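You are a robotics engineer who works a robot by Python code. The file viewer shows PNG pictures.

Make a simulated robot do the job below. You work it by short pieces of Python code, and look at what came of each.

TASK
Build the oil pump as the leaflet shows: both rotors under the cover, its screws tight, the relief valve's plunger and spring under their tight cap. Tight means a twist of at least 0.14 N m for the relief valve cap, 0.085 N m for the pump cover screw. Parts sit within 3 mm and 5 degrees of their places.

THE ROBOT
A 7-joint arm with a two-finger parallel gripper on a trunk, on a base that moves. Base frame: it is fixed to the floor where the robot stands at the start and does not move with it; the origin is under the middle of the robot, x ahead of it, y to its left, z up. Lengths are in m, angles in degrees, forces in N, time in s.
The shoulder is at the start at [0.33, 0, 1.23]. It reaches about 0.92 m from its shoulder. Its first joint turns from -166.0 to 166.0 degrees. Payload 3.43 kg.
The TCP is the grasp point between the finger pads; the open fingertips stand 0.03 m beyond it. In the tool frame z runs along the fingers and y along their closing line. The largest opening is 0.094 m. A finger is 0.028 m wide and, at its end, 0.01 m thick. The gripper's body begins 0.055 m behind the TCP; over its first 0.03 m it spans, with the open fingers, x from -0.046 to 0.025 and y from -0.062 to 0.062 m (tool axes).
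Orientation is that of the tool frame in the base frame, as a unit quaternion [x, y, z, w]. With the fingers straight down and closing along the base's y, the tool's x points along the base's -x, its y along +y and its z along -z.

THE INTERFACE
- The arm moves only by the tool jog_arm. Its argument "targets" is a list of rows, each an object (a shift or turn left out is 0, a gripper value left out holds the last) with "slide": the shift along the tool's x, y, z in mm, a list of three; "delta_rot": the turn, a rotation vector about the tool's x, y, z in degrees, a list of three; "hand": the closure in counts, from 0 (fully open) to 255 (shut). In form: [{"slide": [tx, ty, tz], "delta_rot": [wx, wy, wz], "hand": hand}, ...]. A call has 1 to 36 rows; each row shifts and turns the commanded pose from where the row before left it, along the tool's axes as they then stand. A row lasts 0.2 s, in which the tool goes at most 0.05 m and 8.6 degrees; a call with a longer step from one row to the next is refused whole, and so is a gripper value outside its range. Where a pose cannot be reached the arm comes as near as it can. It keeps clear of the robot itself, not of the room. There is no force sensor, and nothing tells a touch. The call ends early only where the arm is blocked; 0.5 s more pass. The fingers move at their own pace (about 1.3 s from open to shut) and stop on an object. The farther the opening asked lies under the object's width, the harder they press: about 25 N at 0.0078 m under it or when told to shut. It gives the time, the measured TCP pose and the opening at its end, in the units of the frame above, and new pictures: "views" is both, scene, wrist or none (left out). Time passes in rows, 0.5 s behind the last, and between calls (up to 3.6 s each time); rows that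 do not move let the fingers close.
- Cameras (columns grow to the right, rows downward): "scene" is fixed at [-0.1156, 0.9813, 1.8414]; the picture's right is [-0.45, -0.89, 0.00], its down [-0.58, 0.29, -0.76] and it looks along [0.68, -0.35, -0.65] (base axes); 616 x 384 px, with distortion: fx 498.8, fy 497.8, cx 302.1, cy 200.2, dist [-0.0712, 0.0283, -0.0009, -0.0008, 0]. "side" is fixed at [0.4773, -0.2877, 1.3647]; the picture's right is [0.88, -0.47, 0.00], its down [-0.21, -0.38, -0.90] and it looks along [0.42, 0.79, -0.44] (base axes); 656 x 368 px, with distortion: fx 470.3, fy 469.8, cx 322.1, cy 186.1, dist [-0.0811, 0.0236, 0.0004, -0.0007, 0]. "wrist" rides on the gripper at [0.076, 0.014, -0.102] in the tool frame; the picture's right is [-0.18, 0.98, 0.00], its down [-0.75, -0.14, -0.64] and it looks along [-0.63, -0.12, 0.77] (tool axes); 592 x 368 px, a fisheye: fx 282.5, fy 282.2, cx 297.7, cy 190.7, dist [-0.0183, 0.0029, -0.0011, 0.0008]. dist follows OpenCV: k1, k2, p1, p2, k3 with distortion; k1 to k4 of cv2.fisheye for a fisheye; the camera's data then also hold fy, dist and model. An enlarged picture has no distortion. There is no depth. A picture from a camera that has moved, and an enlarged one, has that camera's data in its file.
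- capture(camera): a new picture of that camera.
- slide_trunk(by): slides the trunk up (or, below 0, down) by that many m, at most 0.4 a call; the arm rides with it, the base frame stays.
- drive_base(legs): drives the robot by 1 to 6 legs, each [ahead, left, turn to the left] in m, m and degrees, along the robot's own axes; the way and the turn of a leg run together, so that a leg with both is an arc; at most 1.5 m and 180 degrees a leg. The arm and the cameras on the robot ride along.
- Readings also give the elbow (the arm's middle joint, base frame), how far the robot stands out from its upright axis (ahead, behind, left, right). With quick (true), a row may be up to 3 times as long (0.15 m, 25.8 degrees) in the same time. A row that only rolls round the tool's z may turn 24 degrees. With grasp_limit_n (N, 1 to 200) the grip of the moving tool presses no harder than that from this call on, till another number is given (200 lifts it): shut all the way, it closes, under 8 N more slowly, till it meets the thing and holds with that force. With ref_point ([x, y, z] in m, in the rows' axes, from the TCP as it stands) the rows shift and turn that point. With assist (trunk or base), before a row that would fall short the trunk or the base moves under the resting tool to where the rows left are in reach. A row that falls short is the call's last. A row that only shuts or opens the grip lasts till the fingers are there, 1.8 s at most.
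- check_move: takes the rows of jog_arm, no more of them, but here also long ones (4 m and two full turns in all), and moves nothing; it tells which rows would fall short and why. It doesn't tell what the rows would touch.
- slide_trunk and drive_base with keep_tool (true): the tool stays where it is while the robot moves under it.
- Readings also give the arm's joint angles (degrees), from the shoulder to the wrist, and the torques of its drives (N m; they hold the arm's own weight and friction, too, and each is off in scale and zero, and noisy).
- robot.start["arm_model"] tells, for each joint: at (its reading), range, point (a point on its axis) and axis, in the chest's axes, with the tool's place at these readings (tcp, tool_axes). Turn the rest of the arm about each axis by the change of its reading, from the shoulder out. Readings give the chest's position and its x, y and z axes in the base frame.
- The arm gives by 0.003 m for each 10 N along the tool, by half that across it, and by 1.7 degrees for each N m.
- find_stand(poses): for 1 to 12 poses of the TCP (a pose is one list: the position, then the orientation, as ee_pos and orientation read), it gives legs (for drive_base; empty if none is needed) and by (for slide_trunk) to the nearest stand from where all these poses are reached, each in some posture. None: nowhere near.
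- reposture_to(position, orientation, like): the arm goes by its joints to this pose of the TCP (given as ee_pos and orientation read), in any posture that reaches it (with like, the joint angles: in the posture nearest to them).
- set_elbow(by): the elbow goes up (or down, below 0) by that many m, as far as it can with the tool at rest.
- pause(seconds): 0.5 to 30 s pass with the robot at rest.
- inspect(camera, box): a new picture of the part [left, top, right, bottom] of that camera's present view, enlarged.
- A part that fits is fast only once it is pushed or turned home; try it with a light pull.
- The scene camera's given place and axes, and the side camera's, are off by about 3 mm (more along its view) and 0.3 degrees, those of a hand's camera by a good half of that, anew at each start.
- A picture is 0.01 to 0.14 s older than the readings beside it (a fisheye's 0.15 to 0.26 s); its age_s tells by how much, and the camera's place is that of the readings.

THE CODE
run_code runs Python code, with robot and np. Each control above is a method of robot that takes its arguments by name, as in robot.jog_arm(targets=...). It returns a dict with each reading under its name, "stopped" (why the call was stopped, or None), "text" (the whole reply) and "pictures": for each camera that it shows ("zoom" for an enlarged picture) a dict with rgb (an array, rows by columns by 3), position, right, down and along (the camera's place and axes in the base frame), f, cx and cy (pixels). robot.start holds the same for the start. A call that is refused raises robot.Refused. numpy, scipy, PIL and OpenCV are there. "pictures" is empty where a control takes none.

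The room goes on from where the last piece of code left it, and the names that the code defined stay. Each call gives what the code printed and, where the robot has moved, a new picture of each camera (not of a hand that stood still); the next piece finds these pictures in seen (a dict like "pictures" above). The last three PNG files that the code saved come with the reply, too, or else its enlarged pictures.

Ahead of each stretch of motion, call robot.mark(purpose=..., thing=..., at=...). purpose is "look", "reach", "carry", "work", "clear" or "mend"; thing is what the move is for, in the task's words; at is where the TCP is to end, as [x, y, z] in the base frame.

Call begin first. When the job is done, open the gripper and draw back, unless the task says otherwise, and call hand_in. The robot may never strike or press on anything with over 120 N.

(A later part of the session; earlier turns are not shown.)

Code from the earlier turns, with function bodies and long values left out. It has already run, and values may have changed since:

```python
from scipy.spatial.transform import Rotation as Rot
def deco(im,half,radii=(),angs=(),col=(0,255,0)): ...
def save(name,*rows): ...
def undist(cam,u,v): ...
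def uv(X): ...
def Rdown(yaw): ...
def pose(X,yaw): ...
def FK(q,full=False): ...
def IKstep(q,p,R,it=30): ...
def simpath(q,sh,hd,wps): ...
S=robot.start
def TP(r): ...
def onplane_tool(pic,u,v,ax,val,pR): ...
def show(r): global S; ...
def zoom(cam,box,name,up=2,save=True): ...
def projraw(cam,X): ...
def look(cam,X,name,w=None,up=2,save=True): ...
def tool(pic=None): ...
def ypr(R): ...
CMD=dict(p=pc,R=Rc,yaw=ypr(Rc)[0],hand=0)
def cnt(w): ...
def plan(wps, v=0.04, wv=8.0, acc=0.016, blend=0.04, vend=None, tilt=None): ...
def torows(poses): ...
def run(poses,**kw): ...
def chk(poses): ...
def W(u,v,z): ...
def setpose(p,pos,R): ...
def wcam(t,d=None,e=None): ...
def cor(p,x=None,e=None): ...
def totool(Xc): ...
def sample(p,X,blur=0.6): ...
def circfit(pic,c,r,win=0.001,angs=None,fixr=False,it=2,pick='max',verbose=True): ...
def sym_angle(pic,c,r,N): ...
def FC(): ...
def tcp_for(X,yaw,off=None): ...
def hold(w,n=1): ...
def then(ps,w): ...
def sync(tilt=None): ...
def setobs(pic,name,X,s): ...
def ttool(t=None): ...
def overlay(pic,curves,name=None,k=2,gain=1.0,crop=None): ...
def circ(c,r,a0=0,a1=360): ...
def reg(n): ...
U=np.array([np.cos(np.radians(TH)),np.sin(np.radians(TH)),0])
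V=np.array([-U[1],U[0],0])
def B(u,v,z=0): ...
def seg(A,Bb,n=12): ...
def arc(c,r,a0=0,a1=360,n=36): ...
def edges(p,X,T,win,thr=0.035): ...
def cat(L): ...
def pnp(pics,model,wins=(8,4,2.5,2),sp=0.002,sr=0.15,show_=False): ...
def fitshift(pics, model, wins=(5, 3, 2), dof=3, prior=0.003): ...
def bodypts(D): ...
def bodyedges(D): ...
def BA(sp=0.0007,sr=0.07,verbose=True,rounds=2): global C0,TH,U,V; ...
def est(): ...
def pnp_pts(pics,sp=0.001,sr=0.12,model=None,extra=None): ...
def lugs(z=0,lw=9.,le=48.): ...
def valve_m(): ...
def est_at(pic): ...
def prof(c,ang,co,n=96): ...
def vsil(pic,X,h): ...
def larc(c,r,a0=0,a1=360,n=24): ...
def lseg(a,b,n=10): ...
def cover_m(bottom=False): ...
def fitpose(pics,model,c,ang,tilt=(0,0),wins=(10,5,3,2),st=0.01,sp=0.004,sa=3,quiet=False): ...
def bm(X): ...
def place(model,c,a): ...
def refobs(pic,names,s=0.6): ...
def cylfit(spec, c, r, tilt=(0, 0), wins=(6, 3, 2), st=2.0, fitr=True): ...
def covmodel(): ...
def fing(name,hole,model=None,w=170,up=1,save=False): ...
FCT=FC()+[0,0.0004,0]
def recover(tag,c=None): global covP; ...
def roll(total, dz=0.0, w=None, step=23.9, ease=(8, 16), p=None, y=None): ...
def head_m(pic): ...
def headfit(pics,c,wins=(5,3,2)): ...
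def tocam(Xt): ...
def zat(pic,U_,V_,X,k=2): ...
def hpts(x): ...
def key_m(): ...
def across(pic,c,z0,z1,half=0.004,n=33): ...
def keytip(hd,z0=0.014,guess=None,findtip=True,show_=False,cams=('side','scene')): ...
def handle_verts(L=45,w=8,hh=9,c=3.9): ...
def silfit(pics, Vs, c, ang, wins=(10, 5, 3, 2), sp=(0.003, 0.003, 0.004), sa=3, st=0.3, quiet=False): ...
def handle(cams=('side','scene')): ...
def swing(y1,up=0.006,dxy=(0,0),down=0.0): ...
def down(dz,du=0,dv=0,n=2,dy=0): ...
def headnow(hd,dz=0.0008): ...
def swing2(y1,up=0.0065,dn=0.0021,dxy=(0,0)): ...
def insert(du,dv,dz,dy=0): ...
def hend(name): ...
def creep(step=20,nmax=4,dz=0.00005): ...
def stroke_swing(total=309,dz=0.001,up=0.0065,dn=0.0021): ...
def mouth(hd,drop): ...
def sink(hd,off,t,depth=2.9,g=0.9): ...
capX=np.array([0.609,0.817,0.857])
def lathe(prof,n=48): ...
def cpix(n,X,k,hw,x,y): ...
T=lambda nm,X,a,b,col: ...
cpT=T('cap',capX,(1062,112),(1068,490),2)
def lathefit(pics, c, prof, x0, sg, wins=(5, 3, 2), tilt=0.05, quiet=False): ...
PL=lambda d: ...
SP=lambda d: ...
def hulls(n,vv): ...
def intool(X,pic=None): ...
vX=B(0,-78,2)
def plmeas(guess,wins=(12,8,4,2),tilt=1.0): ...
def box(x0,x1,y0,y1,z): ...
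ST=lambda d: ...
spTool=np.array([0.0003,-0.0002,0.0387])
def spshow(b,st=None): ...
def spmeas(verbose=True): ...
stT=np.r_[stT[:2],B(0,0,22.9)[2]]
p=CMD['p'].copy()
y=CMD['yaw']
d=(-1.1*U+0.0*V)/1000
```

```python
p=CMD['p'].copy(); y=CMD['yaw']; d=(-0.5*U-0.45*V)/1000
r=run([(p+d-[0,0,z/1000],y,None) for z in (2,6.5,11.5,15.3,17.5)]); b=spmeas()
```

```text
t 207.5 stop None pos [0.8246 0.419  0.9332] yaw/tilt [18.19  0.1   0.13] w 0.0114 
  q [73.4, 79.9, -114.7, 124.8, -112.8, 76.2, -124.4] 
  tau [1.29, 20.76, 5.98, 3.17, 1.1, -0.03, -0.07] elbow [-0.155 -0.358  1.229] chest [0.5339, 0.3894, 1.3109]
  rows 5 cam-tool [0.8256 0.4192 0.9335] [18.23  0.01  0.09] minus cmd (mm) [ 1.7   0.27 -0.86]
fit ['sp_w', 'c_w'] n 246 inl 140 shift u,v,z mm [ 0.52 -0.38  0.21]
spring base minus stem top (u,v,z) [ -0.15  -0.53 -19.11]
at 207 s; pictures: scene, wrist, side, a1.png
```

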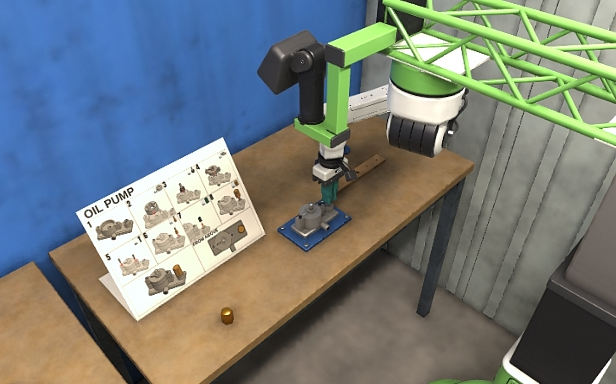

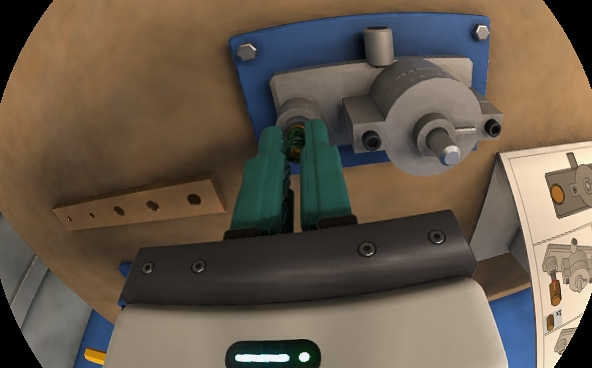

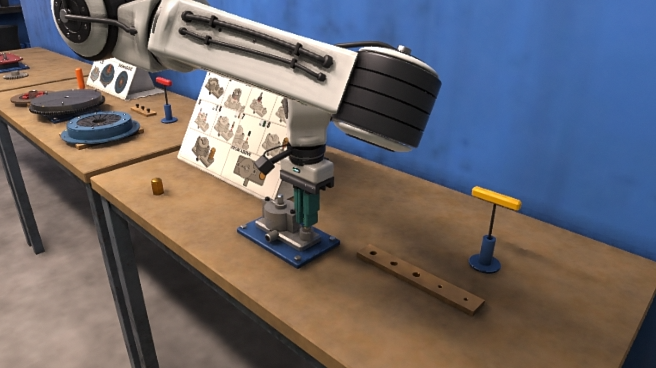

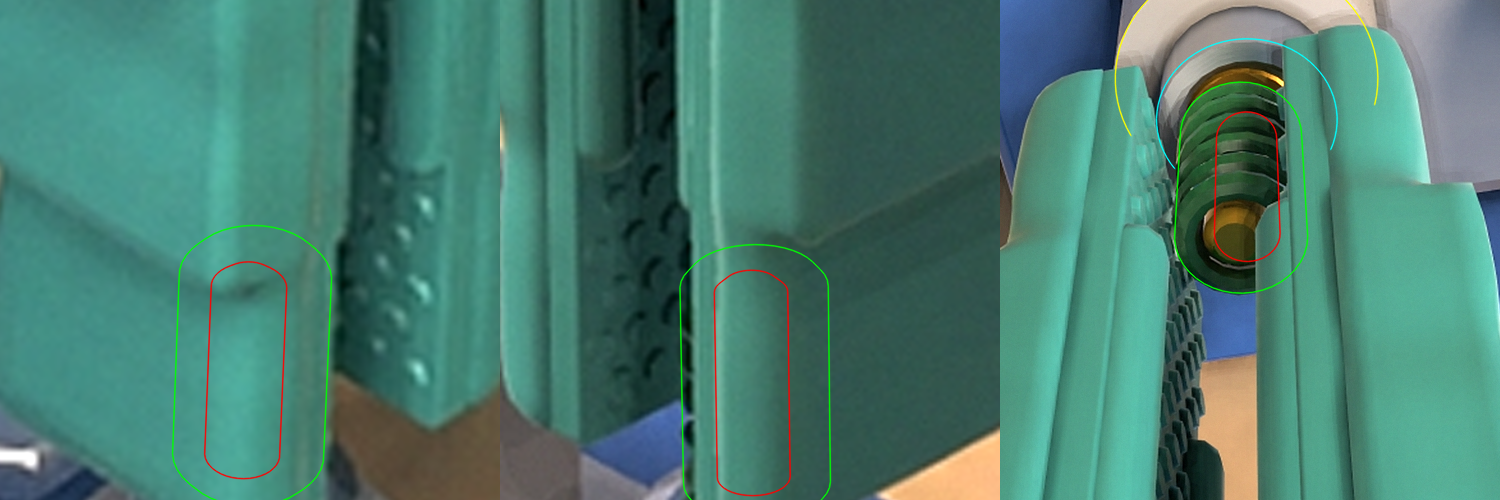

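```python
def hexv(R=14.7,h=31.5,H=36.3,r=11.5):
    a=np.radians(np.arange(0,360,60)); return np.vstack([np.c_[R*np.cos(a),R*np.sin(a),0*a],np.c_[R*np.cos(a),R*np.sin(a),0*a+h],lathe([(r,H-1.2),(0.5*r,H-0.2)],24)])
for cam,s in (('scene','sc'),('side','sd')): look(cam,capX,'cap_'+s,save=False)
cB,cA=silfit(['cap_sc','cap_sd'],hexv(),np.r_[cpT[0][:2],0.8393],23,wins=(6,4,2),st=0.05)
def capv(c,a,**k): return c+hexv(**k)@Rot.from_euler('ZYX',a,degrees=True).as_matrix().T/1000
def capc(c,a,**k):
    v=capv(c,a,**k); return [v[[0,1,2,3,4,5,0]],v[[6,7,8,9,10,11,6]],v[list(range(12,36))+[12]]]
save('a2',[overlay(n,capc(cB,cA),k=5,gain=1.5,crop=(capX,330)) for n in ('cap_sc','cap_sd')])
p=CMD['p'].copy(); y=CMD['yaw']
CY=float(cA[0]); cG=tcp_for(cB+[0,0,0.020],CY,FCT); hov=cG+[-0.0005,0,0.025]
pre=[(p,y,0.022),(p+[0,0,0.008],y,0.028),(p+[0,0,0.022],y,0.034),(p+[0,0,0.036],y,0.04)]
keep=dict(CMD); CMD.update(p=pre[-1][0])
ps=plan([(W(-0.012,-0.045,0.992),18,0.04),(W(-0.03,0.06,0.99),19,0.04),(np.r_[hov[:2],0.955],CY,0.04),(hov,CY,0.04)],v=0.047,blend=[0.02,0.05,0.04],vend=0.007)
CMD.update(keep)
print([np.round(bm(X)-[0,0,30]).tolist() for X,yy,w in pre+ps]); chk(pre+ps)
```

```text
sil ['cap_sc', 'cap_sd'] n 190 inl 126 body mm [-84.   367.93 -51.43] ang [22.7   0.01  0.01]
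[[-1.0, -79.0, 14.0], [-1.0, -79.0, 22.0], [-1.0, -79.0, 36.0], [-1.0, -79.0, 50.0], [-5.0, -66.0, 58.0], [-13.0, -38.0, 70.0], [-21.0, 8.0, 70.0], [-29.0, 54.0, 68.0], [-37.0, 100.0, 65.0], [-45.0, 146.0, 59.0], [-53.0, 192.0, 54.0], [-61.0, 237.0, 49.0], [-70.0, 283.0, 44.0], [-78.0, 329.0, 39.0], [-84.0, 362.0, 22.0], [-85.0, 368.0, 0.0], [-85.0, 368.0, -6.0]]
17 every row is in reach
at 207 s; pictures: scene, wrist, side, a2.png
```

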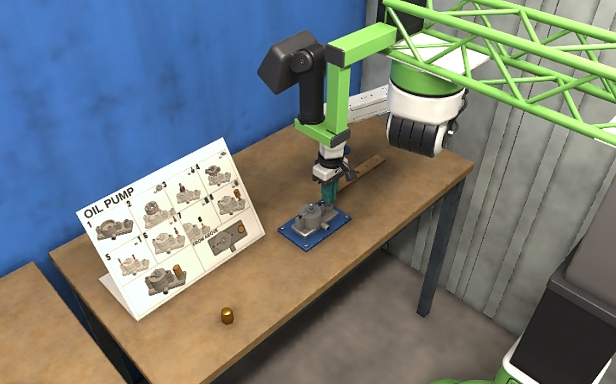

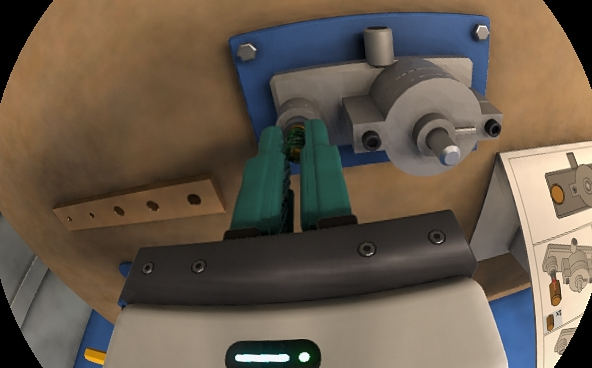

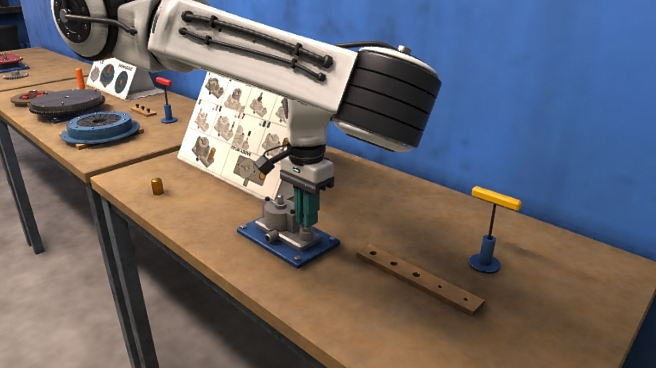

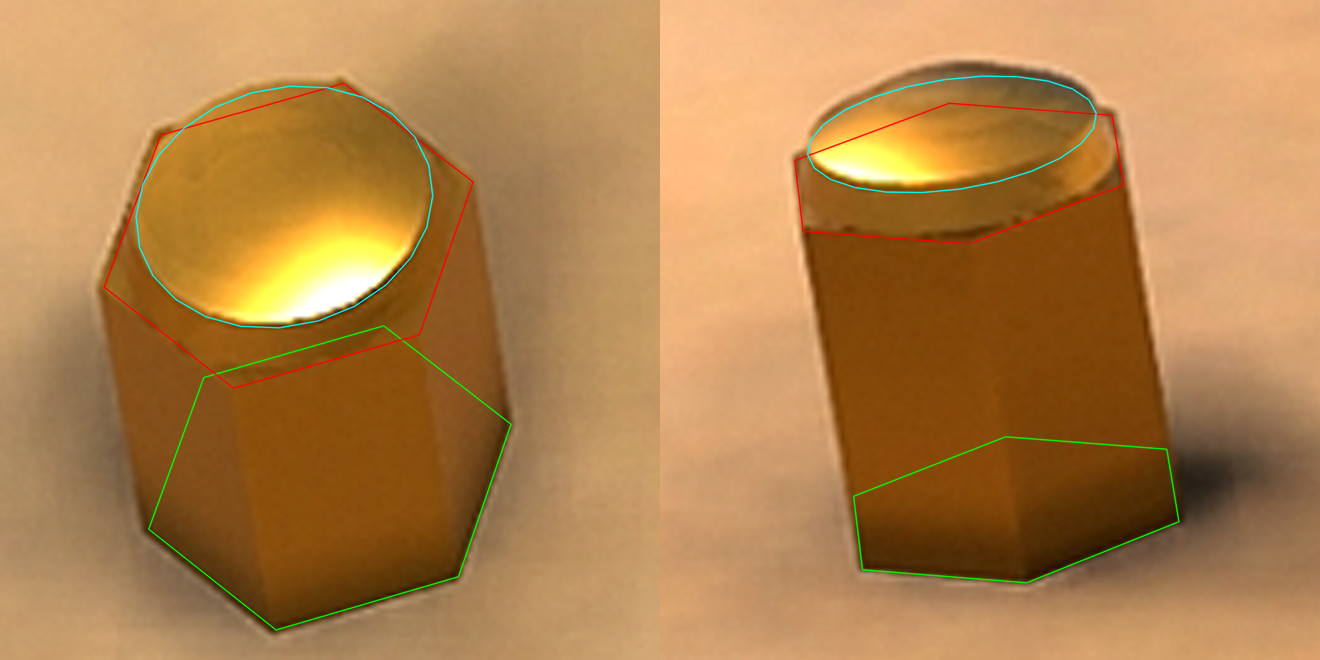

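```python
robot.mark(purpose='clear',thing="relief valve's spring",at=[float(a) for a in pre[-1][0]])
r=run(pre,grasp_limit_n=200)
robot.mark(purpose='reach',thing='relief valve cap',at=[float(a) for a in cG])
r=run(ps)
HK=dict(R=15.0,h=32,H=37.0,r=11.3)
def hexv(R=15.0,h=32,H=37.0,r=11.3):
    a=np.radians(np.arange(0,360,60)); return np.vstack([np.c_[R*np.cos(a),R*np.sin(a),0*a],np.c_[R*np.cos(a),R*np.sin(a),0*a+h],lathe([(r,35.7),(0.7*r,36.9),(0.3*r,37.6)],24)])
look('wrist',cB+[0,0,0.02],'cap_w',save=False)
cW,cAW=silfit(['cap_w'],hexv(),cB,CY,wins=(25,14,8,4,2),sp=(0.003,0.003,0.001),st=0.05)
print('cap base in tool',np.round(intool(cW)*1000,2))
overlay('cap_w',capc(cW,cAW),'a1',k=1,gain=1.5)
for cam,s in (('scene','sc'),('side','sd')): look(cam,vX+[0,0,0.008],'pl_'+s,save=False)
save('a2',[overlay(n,[circ(vX,0.00895)],k=k,gain=1.5,crop=(vX+[0,0,0.008],300)) for n,k in (('pl_sc',6),('pl_sd',4))])
```

```text
t 209.1 stop None pos [0.8252 0.4201 0.9675] yaw/tilt [18.19 -0.02  0.11] w 0.0406 
  q [73.5, 82.8, -110.4, 127.5, -108.3, 78.5, -123.8] 
  tau [0.5, 20.04, 6.9, 2.8, 1.35, -0.19, -0.15] elbow [-0.151 -0.364  1.249] chest [0.5357, 0.3881, 1.3089]
  rows 4 cam-tool [0.8252 0.42   0.9682] [18.17  0.02  0.09] minus cmd (mm) [ 1.29  1.1  -2.18]
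t 211.9 stop None pos [0.6066 0.8195 0.9115] yaw/tilt [22.84 -0.25  0.07] w 0.0406 
  q [-8.2, 63.3, -94.5, 97.4, -117.2, 89.4, -78.7] 
  tau [1.09, 23.12, 7.44, 4.02, 1.36, -0.23, -0.13] elbow [0.036 0.062 1.139] chest [0.5347, 0.3897, 1.307]
  rows 13 cam-tool [0.6067 0.8201 0.9121] [22.94 -0.29  0.07] minus cmd (mm) [-1.42  0.99 -2.2 ]
sil ['cap_w'] n 333 inl 247 body mm [-83.4  368.31 -57.07] ang [22.7  -0.01  0.08]
cap base in tool [-1.83 -1.6  78.38]
at 212 s; pictures: scene, wrist, side, a1.png, a2.png
```

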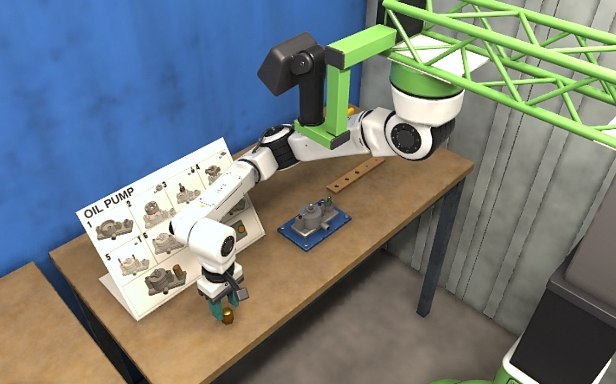

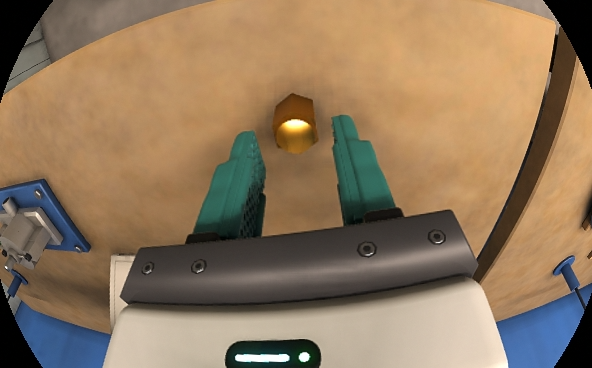

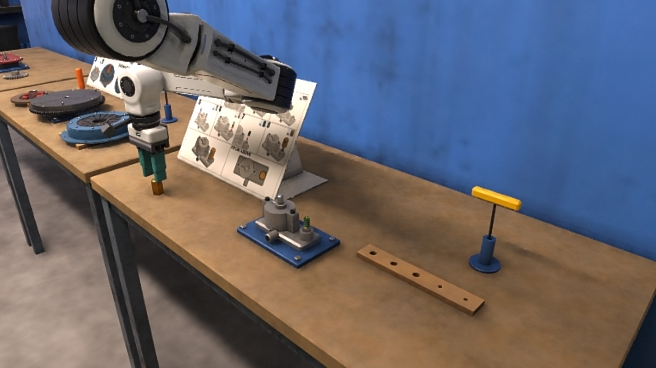

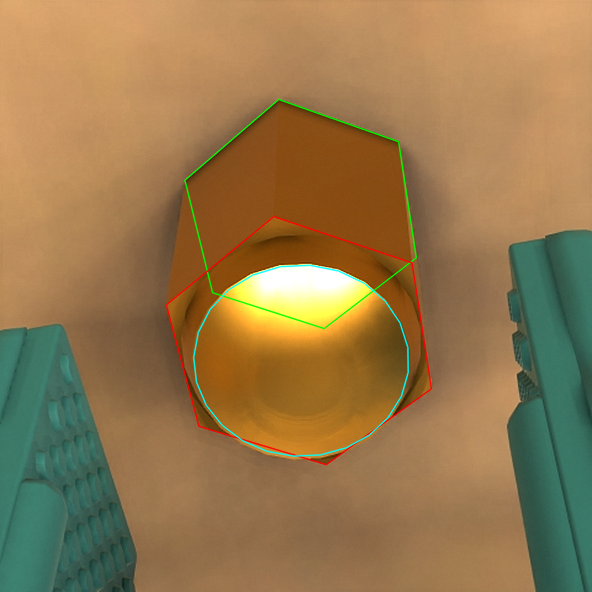

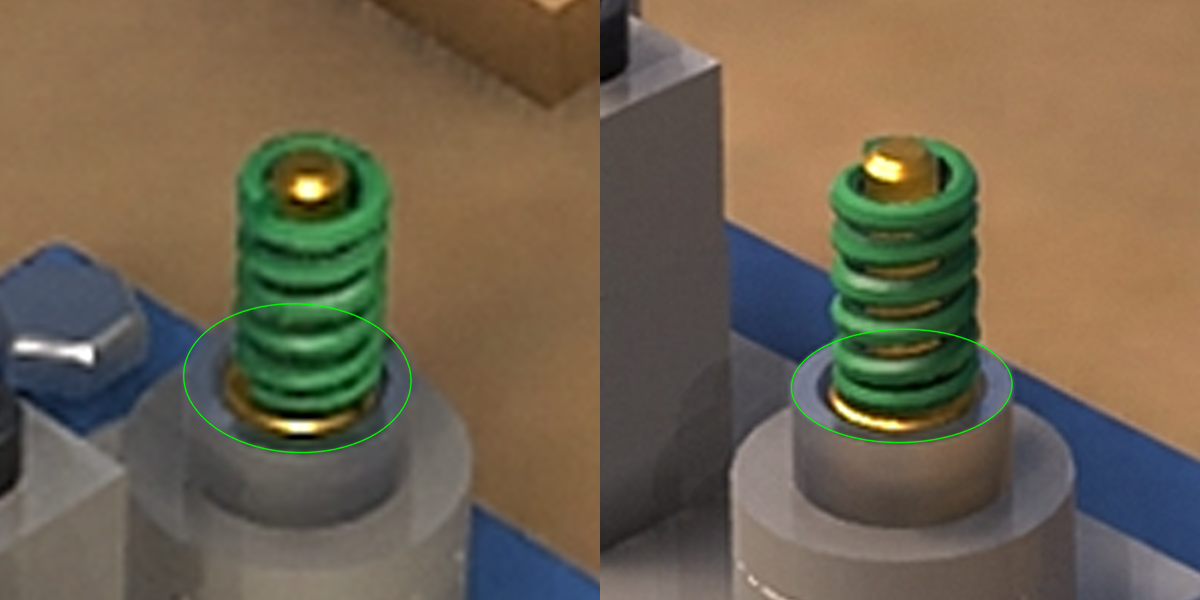

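```python
for R_,h_ in ((14.45,31),(14.6,31.2),(14.75,31.5)):
    sc=h_/32
    Vs=hexv(R_,h_); Vs[12:]*=[R_/15,R_/15,sc]
    cW,cAW=silfit(['cap_w'],Vs,cB,CY,wins=(25,14,8,4,2),sp=(0.003,0.003,0.003),st=0.05); print(R_,np.round(intool(cW)*1000,2))
for cam,s in (('scene','sc'),('side','sd')): look(cam,capX,'cap_'+s,save=False)
pt,Rt=tool(); print(np.round(intool(cB)*1000,2), np.round(Rt.T@(cB-np.array(S['ee_pos']))*1000,2))
```

```text
sil ['cap_w'] n 334 inl 260 body mm [-86.22 368.58 -50.85] ang [22.63  0.01  0.08]
14.45 [ 0.92 -1.07 72.14]
sil ['cap_w'] n 333 inl 252 body mm [-85.48 368.51 -52.44] ang [22.63  0.01  0.08]
14.6 [ 0.2  -1.21 73.74]
sil ['cap_w'] n 333 inl 253 body mm [-84.69 368.43 -54.2 ] ang [22.66  0.01  0.08]
14.75 [-0.57 -1.35 75.5 ]
[-1.22 -1.91 72.73] [-1.52 -1.43 72.16]
at 212 s; pictures: 1079_zoom.png, 1081_zoom.png
```

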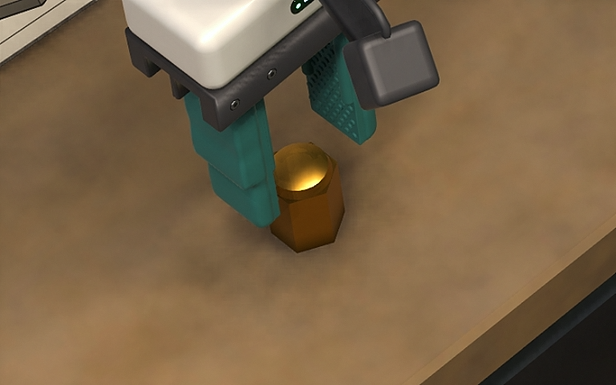

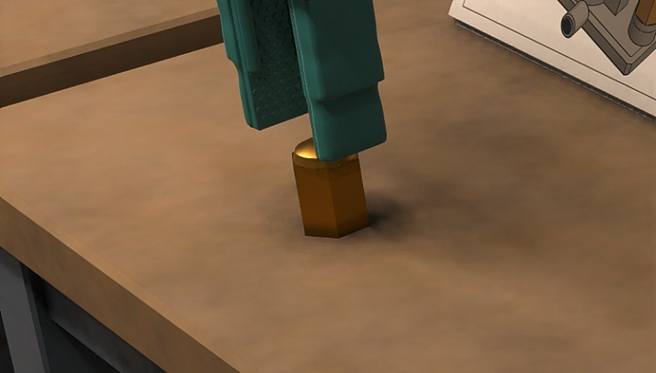

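```python
CV=hexv(14.5,31.1); CV[12:]*=[14.5/15,14.5/15,31.1/32]
def capc(c,a):
    v=c+CV@Rot.from_euler('ZYX',a,degrees=True).as_matrix().T/1000; return [v[[0,1,2,3,4,5,0]],v[[6,7,8,9,10,11,6]],v[list(range(12,36))+[12]]]
p=CMD['p'].copy(); y=CMD['yaw']; d=(-0.3*U-0.8*V)/1000
r=run([(p+d*0.7-[0,0,0.006],y,0.036),(p+d-[0,0,0.015],y,0.033),(p+d-[0,0,0.0205],y,0.033),(p+d-[0,0,0.0226],y,0.033)])
look('wrist',cB+[0,0,0.02],'cap_w',save=False)
cW,cAW=silfit(['cap_w'],CV,cB,CY,wins=(25,14,8,4,2),sp=(0.003,0.003,0.001),st=0.05)
print('cap base in tool',np.round(intool(cW)*1000,2),'fixed',np.round(intool(cB)*1000,2))
overlay('cap_w',capc(cW,cAW),'a1',k=1,gain=1.5)
```

```text
t 213.0 stop None pos [0.6086 0.8187 0.8899] yaw/tilt [22.96 -0.25  0.07] w 0.0334 
  q [-8.0, 62.0, -96.3, 95.7, -118.8, 87.1, -79.6] 
  tau [0.96, 22.35, 7.43, 3.79, 1.32, -0.26, -0.13] elbow [0.033 0.06  1.129] chest [0.5347, 0.3897, 1.307]
  rows 4 cam-tool [0.6082 0.8187 0.8895] [22.86 -0.22 -0.  ] minus cmd (mm) [ 0.17  0.45 -2.19]
sil ['cap_w'] n 391 inl 322 body mm [-85.85 367.29 -47.2 ] ang [22.81  0.01  0.03]
cap base in tool [ 1.36 -0.41 45.91] fixed [-0.52  0.07 50.15]
at 213 s; pictures: scene, wrist, side, a1.png
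```

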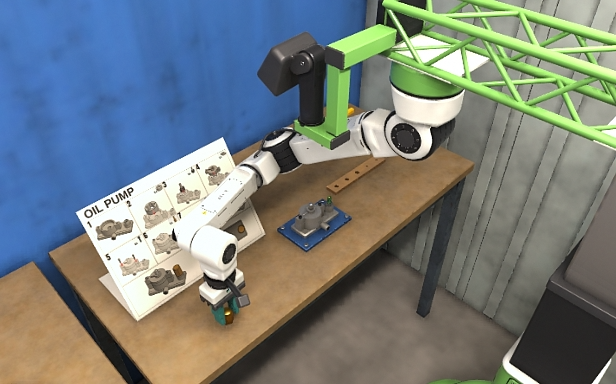

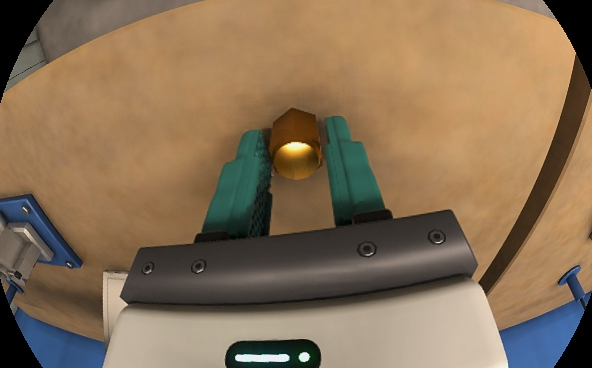

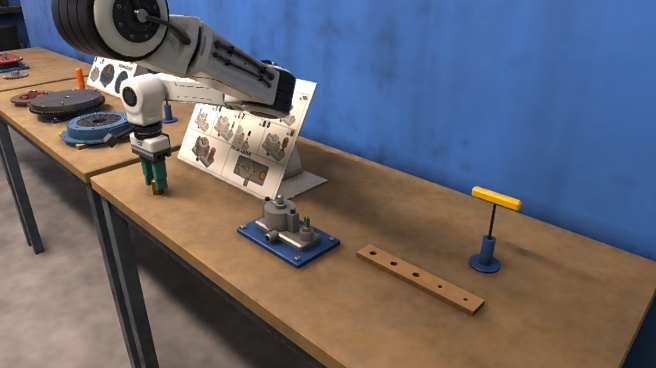

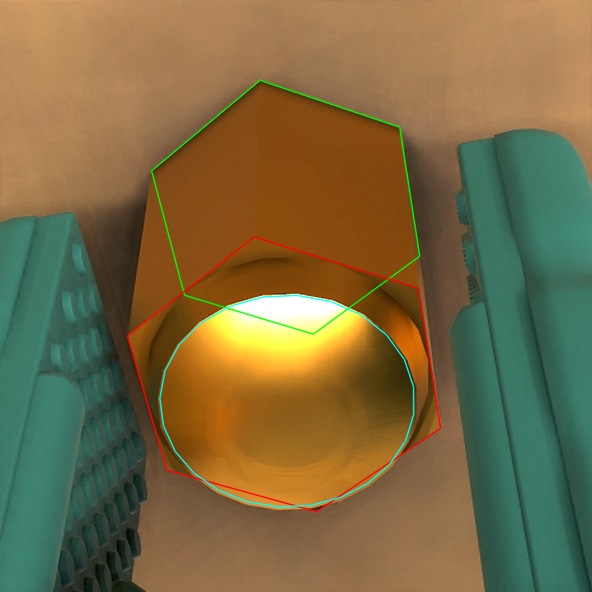

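```python
p=CMD['p'].copy(); y=CMD['yaw']
r=run([(p,y,0.0)])
for cam,s in (('scene','sc'),('side','sd'),('wrist','w')): look(cam,cB+[0,0,0.02],'cap_'+s,save=False)
for R_,h_ in ((14.5,31.1),(14.8,31.7),(15,32)):
    Vs=hexv(R_,h_); Vs[12:]*=[R_/15,R_/15,h_/32]
    cW,cAW=silfit(['cap_w'],Vs,cB,CY,wins=(14,8,4,2),sp=(0.003,0.003,0.003),st=0.5); print(R_,np.round(intool(cW)*1000,2))
save('a1',[overlay(n,capc(c,cA),k=k,gain=1.5,crop=(cB+[0,0,0.02],290)) for n,k,c in (('cap_sc',3,cB),('cap_sd',3,cB),('cap_w',1,cW))])
```

```text
t 214.0 stop None pos [0.6086 0.8187 0.8896] yaw/tilt [22.96 -0.25  0.07] w 0.0257 
  q [-8.0, 61.9, -96.3, 95.6, -118.8, 87.1, -79.6] 
  tau [0.75, 22.75, 7.66, 3.7, 1.36, -0.19, -0.05] elbow [0.033 0.06  1.129] chest [0.5347, 0.3896, 1.307]
  rows 1 cam-tool [0.6083 0.8188 0.8893] [22.87 -0.21  0.01] minus cmd (mm) [ 0.25  0.57 -2.4 ]
sil ['cap_w'] n 220 inl 154 body mm [-84.28 367.67 -49.23] ang [22.94 -0.81  1.  ]
14.5 [-0.12 -0.25 47.74]
sil ['cap_w'] n 275 inl 214 body mm [-84.53 367.7  -48.14] ang [22.82  0.43 -0.04]
14.8 [ 0.13 -0.2  46.65]
sil ['cap_w'] n 275 inl 220 body mm [-83.52 367.61 -50.05] ang [22.8   0.59  0.01]
15 [-0.86 -0.38 48.56]
at 214 s; pictures: scene, wrist, side, a1.png
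```

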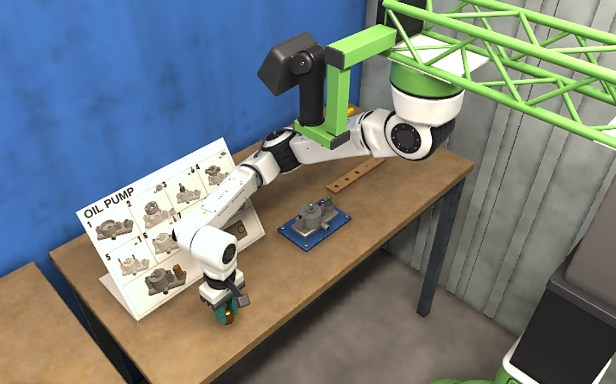

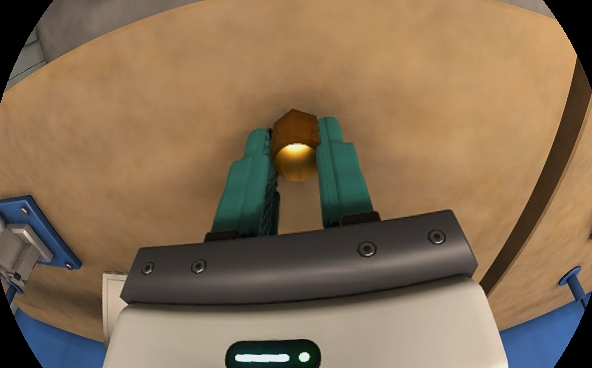

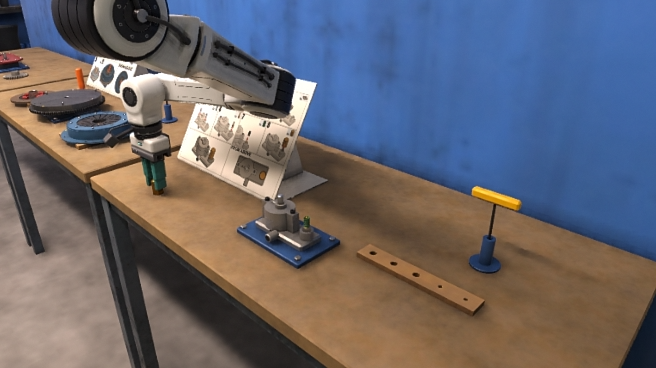

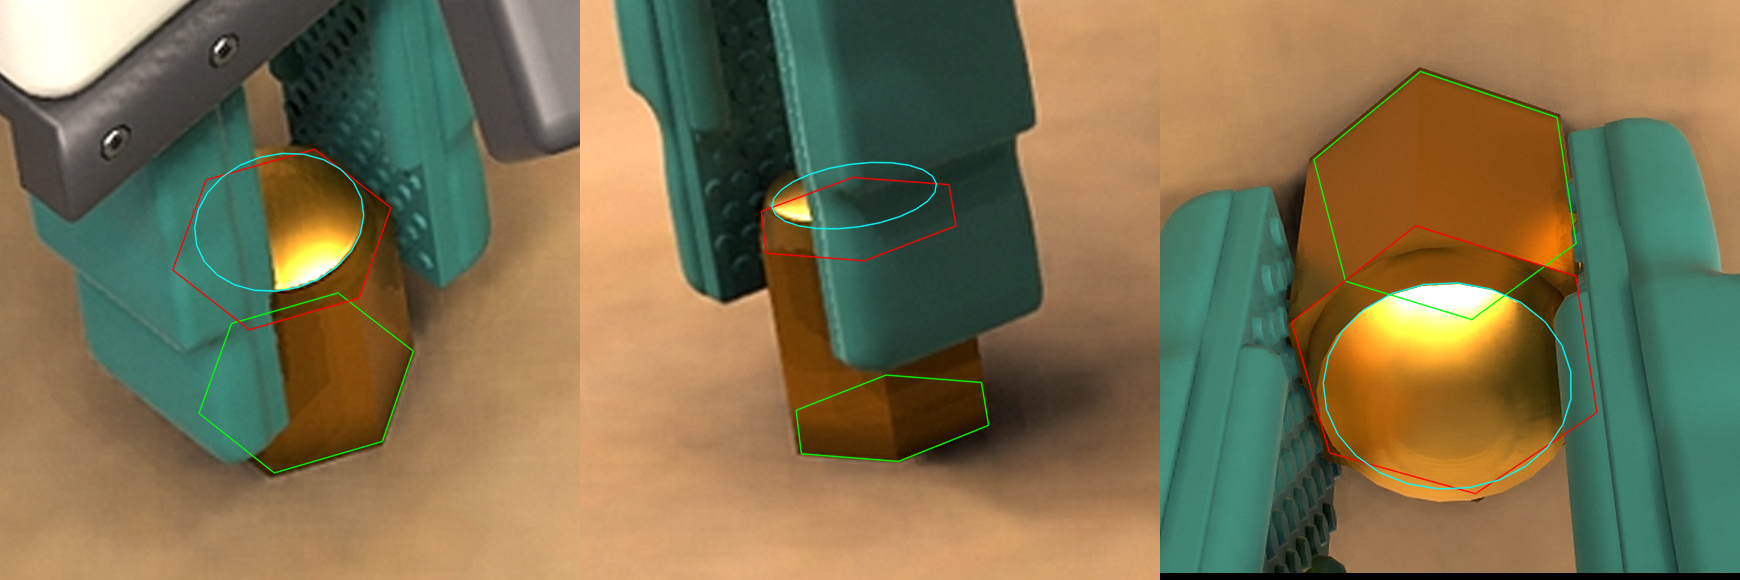

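```python
CV=hexv(15.0,32)
cpTool=np.array([-0.001,-0.0004,0.0495])
p=CMD['p'].copy(); y=CMD['yaw']; Y0=52
hov=tcp_for(B(0,-78,31),Y0,cpTool)+[-0.0006,-0.0004,0.001]
ps=plan([(np.r_[p[:2],0.955],y+2,None),(W(-0.028,0.05,1.006),42,None),(np.r_[hov[:2],1.006],Y0,None),(hov,Y0,None)],v=0.046,blend=[0.035,0.06,0.02],vend=0.007)
print([np.round(bm(X)-[0,0,49.5]).tolist() for X,yy,w in ps]); chk(ps)
robot.mark(purpose='carry',thing='relief valve cap',at=[float(a) for a in hov-[0,0,0.03]])
r=run(ps)
def capmeas(guess=None,ang=None,wins=(12,8,4,2),zc=0.015,st=0.4,show_=True):
    pt,Rt=tool(); g=pt+Rt@cpTool if guess is None else guess
    for cam,s in (('scene','sc'),('side','sd')): look(cam,np.r_[vX[:2],g[2]+zc-0.008],'cap_'+s,save=False)
    c,a=silfit(['cap_sc','cap_sd'],CV,g,CMD['yaw'] if ang is None else ang,wins=wins,st=st)
    print('   cap base minus rim (u,v,z)',np.round(bm(c)-bm(vX),2))
    if show_: save('a1',[overlay(n,capc(c,a)[:2]+[circ(vX,0.00895)],k=k,gain=1.6,crop=(np.r_[vX[:2],g[2]+zc-0.008],320)) for n,k in (('cap_sc',5),('cap_sd',3))])
    return c,a
c,a=capmeas()
```

```text
[[-85.0, 367.0, -34.0], [-85.0, 365.0, -4.0], [-79.0, 334.0, 20.0], [-71.0, 292.0, 27.0], [-64.0, 250.0, 34.0], [-57.0, 209.0, 40.0], [-49.0, 167.0, 47.0], [-42.0, 126.0, 54.0], [-34.0, 84.0, 60.0], [-26.0, 42.0, 64.0], [-18.0, 1.0, 66.0], [-9.0, -41.0, 66.0], [-2.0, -75.0, 59.0], [-2.0, -78.0, 39.0], [-2.0, -78.0, 32.0]]
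15 every row is in reach
t 217.4 stop None pos [0.8243 0.4208 0.971 ] yaw/tilt [52.31  0.05  0.15] w 0.0257 
  q [72.1, 86.5, -111.6, 128.2, -106.6, 75.4, -156.1] 
  tau [0.63, 21.04, 6.43, 2.0, 1.43, -0.21, -0.16] elbow [-0.143 -0.361  1.27 ] chest [0.536, 0.3889, 1.3052]
  rows 15 cam-tool [0.8248 0.4203 0.9701] [52.22 -0.06  0.01] minus cmd (mm) [ 1.78  1.48 -2.2 ]
sil ['cap_sc', 'cap_sd'] n 131 inl 119 body mm [  1.34 -77.47  29.46] ang [52.64  0.06  0.01]
   cap base minus rim (u,v,z) [ 1.34  0.53 27.46]
at 217 s; pictures: scene, wrist, side, a1.png
```

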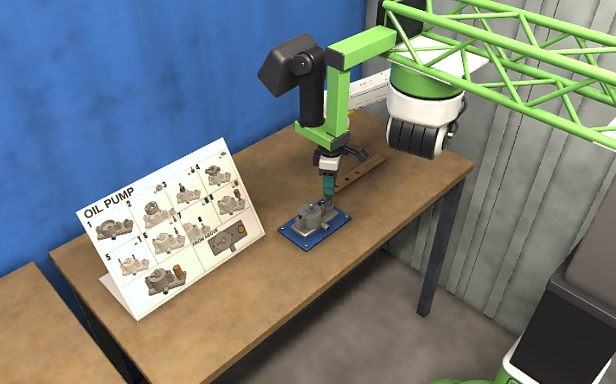

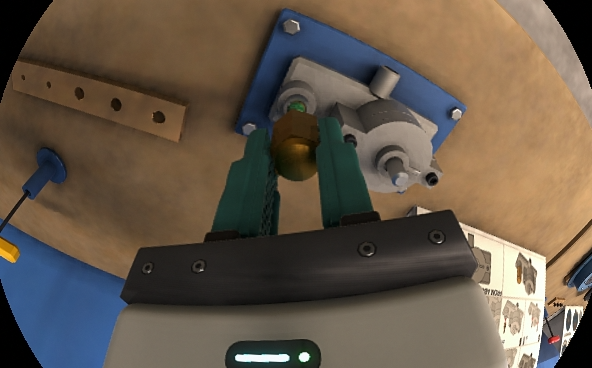

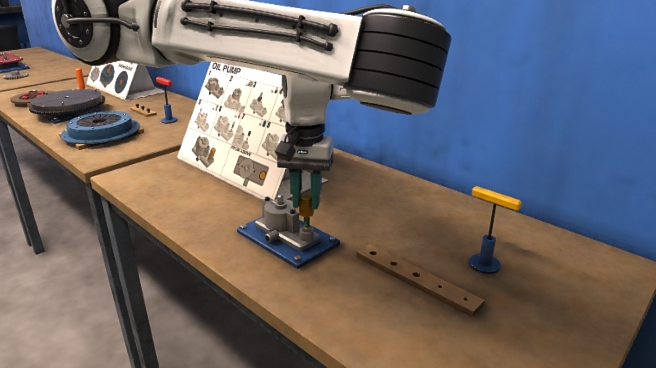

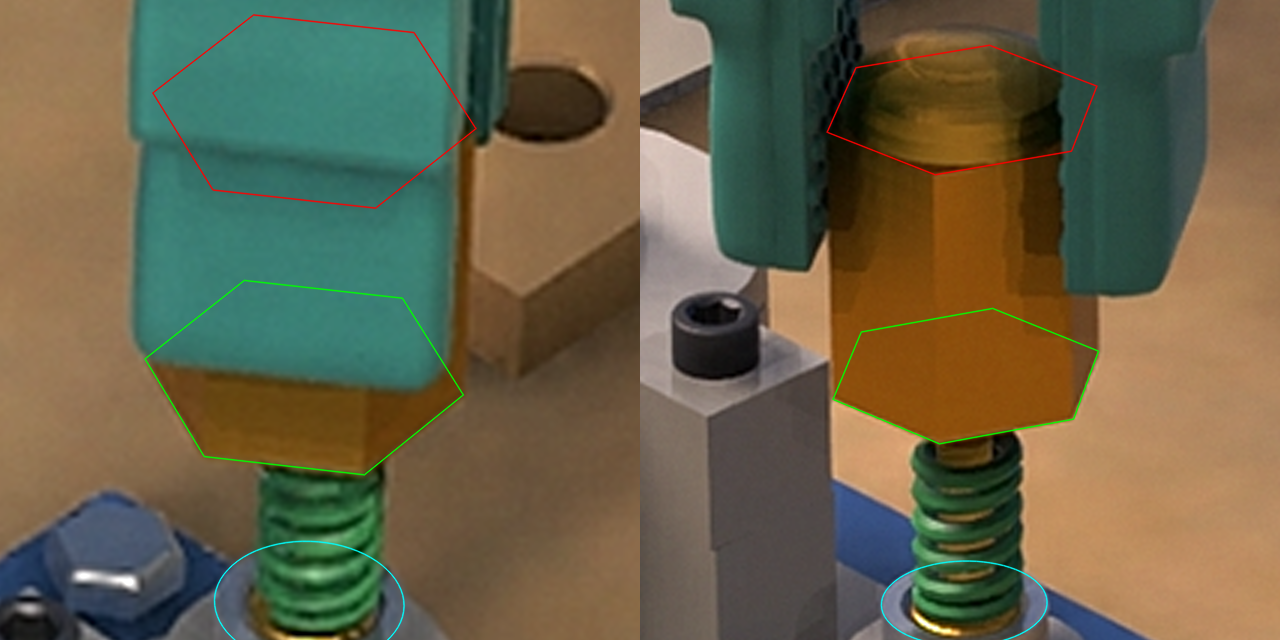

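```python
p=CMD['p'].copy(); y=CMD['yaw']; d=(-1.1*U-0.4*V)/1000
r=run([(p+d*k-[0,0,z/1000],y,None) for k,z in ((0.8,3),(1,9),(1,16),(1,21.5),(1,24.5))])
c,a=capmeas(c+d-[0,0,0.0245])
```

```text
t 218.9 stop None pos [0.8227 0.4205 0.9447] yaw/tilt [52.31  0.05  0.15] w 0.0257 
  q [71.7, 84.6, -114.7, 126.7, -109.8, 73.9, -156.1] 
  tau [0.49, 20.71, 6.21, 2.84, 1.28, -0.22, -0.19] elbow [-0.139 -0.359  1.252] chest [0.5359, 0.3889, 1.3052]
  rows 5 cam-tool [0.823  0.42   0.9456] [52.26 -0.11  0.03] minus cmd (mm) [ 0.91  1.93 -2.13]
sil ['cap_sc', 'cap_sd'] n 137 inl 130 body mm [ -0.37 -77.39   4.94] ang [52.85  0.1  -0.01]
   cap base minus rim (u,v,z) [-0.37  0.61  2.94]
at 219 s; pictures: scene, wrist, side, a1.png
```

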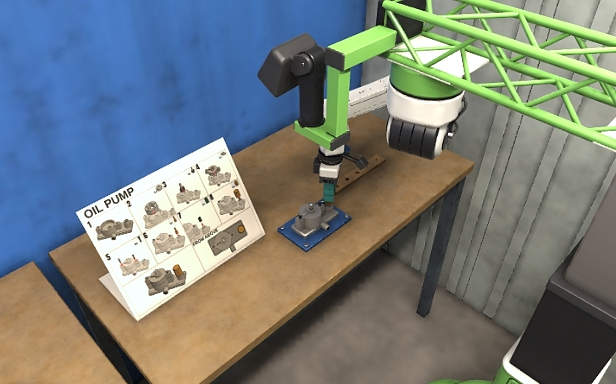

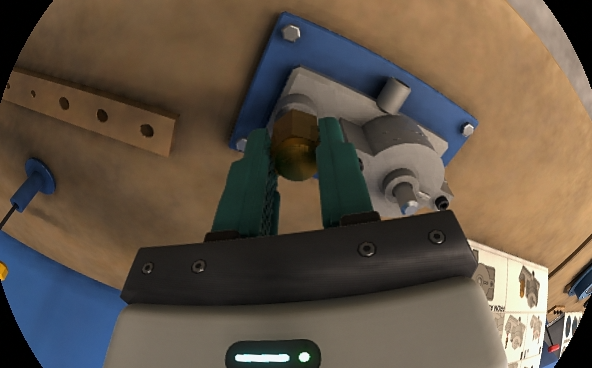

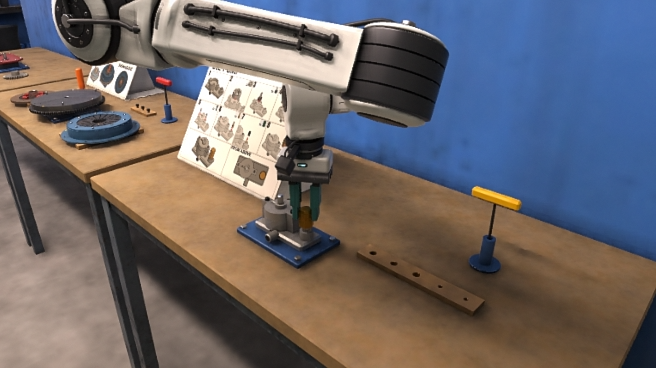

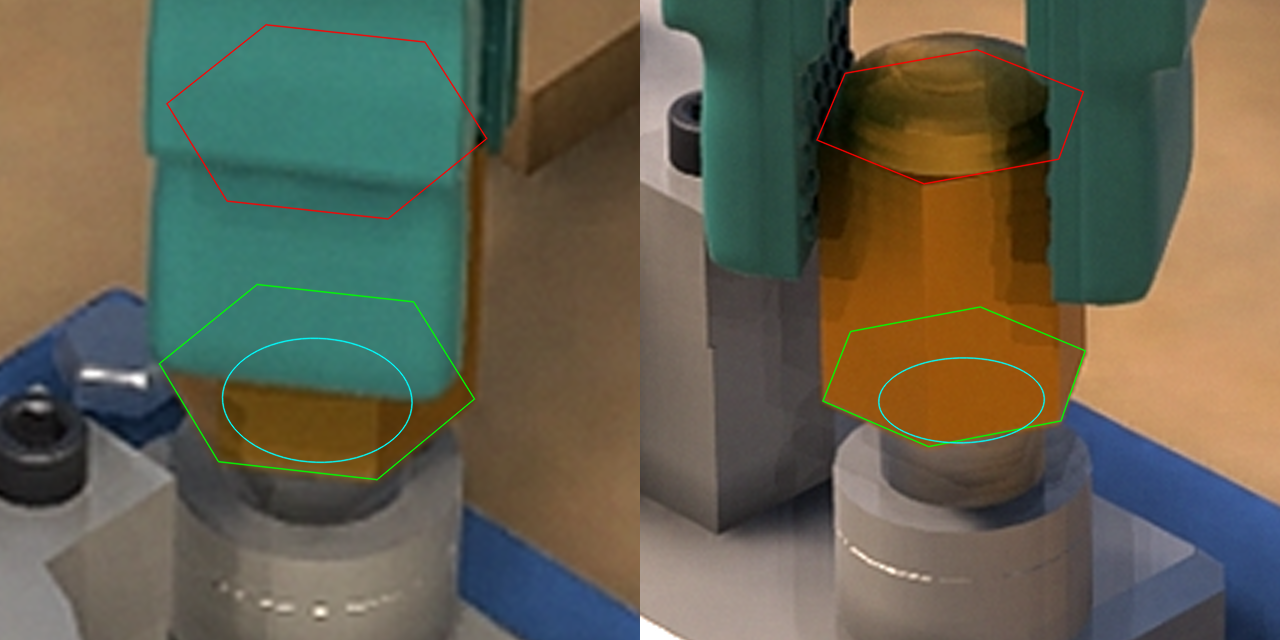

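```python
p=CMD['p'].copy(); y=CMD['yaw']; d=(0.3*U-0.55*V)/1000
robot.mark(purpose='work',thing='relief valve cap',at=[float(a) for a in p-[0,0,0.0065]])
r=run([(p+d*k-[0,0,z/1000],y,None) for k,z in ((1,1),(1,2.8),(1,4.7),(1,6.5))])
c,a=capmeas(c+d-[0,0,0.0055])
```

```text
t 220.0 stop None pos [0.8235 0.4203 0.9398] yaw/tilt [52.31 -0.1   0.21] w 0.0255 
  q [72.3, 83.0, -115.3, 125.8, -111.2, 74.0, -157.0] 
  tau [1.65, 21.55, 5.51, 2.32, 0.83, 0.21, -0.12] elbow [-0.143 -0.358  1.247] chest [0.5349, 0.3892, 1.3089]
  rows 4 cam-tool [0.8234 0.4196 0.9394] [52.38 -0.23  0.11] minus cmd (mm) [ 0.86  1.93 -1.9 ]
sil ['cap_sc', 'cap_sd'] n 136 inl 116 body mm [ -0.07 -78.14  -1.31] ang [52.73 -0.06  0.13]
   cap base minus rim (u,v,z) [-0.07 -0.14 -3.31]
at 220 s; pictures: scene, wrist, side, a1.png
```

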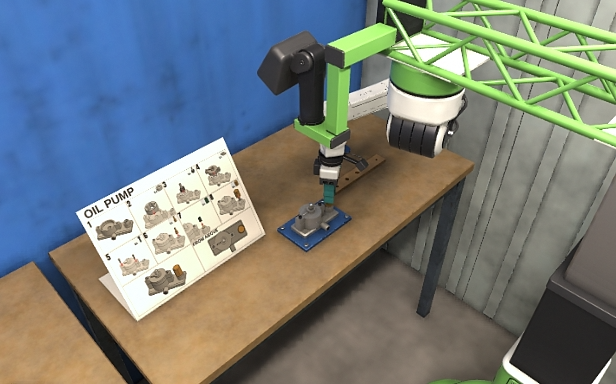

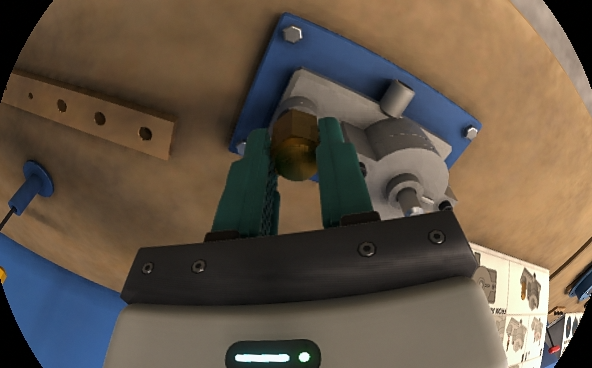

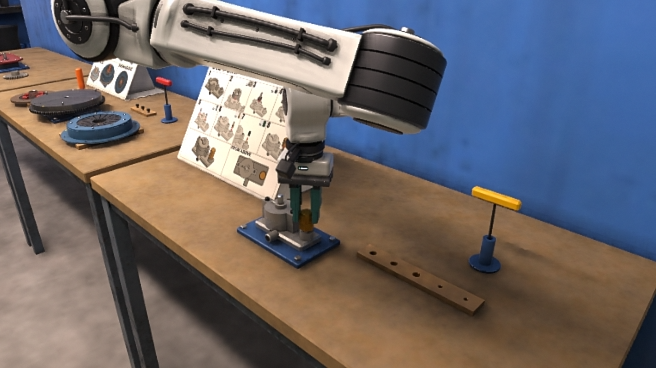

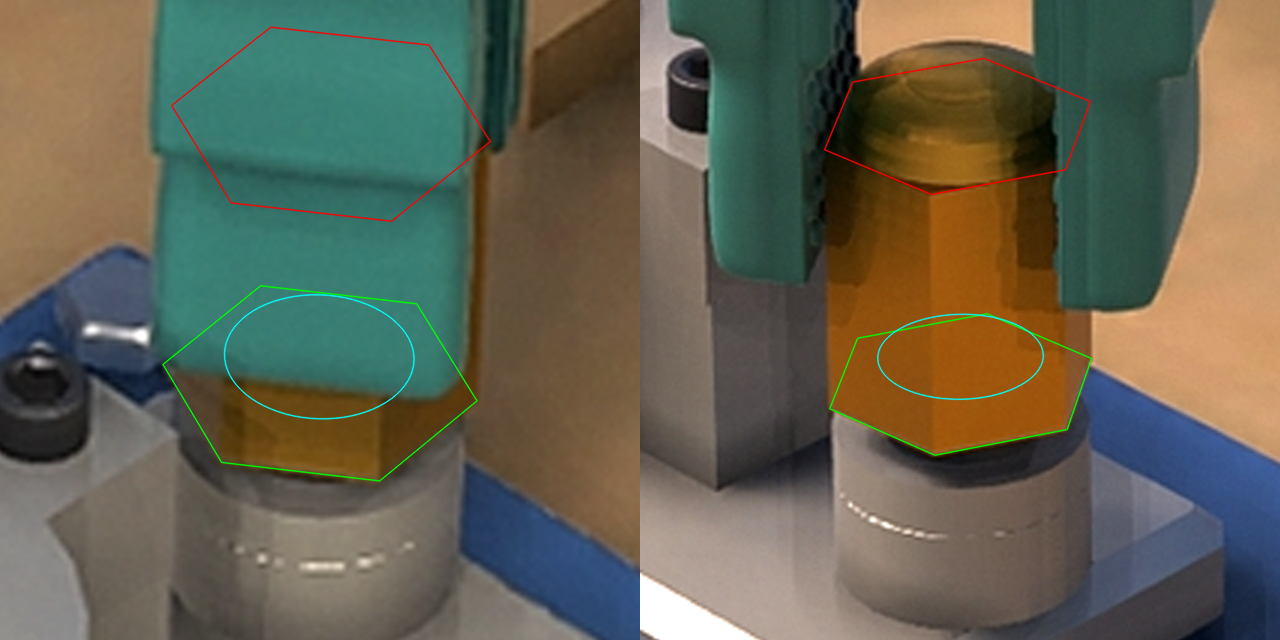

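```python
p=CMD['p'].copy(); y=CMD['yaw']
r=run([(p-[0,0,z/1000],y,None) for z in (1.2,2.4)])
c,a=capmeas(c-[0,0,0.001],wins=(8,4,2))
```

```text
t 220.5 stop None pos [0.8235 0.4203 0.9398] yaw/tilt [52.31 -0.1   0.21] w 0.0256 
  q [72.2, 83.0, -115.3, 125.8, -111.2, 74.0, -157.0] 
  tau [0.49, 19.39, 4.72, 1.71, 0.63, -0.01, 0.01] elbow [-0.142 -0.359  1.248] chest [0.5348, 0.389, 1.309]
  rows 2 cam-tool [0.8234 0.4196 0.9393] [52.37 -0.2   0.09] minus cmd (mm) [0.87 1.96 0.47]
sil ['cap_sc', 'cap_sd'] n 136 inl 114 body mm [ -0.02 -78.08  -1.32] ang [52.66 -0.01  0.14]
   cap base minus rim (u,v,z) [-0.02 -0.08 -3.32]
at 221 s; pictures: scene, wrist, side, a1.png
```

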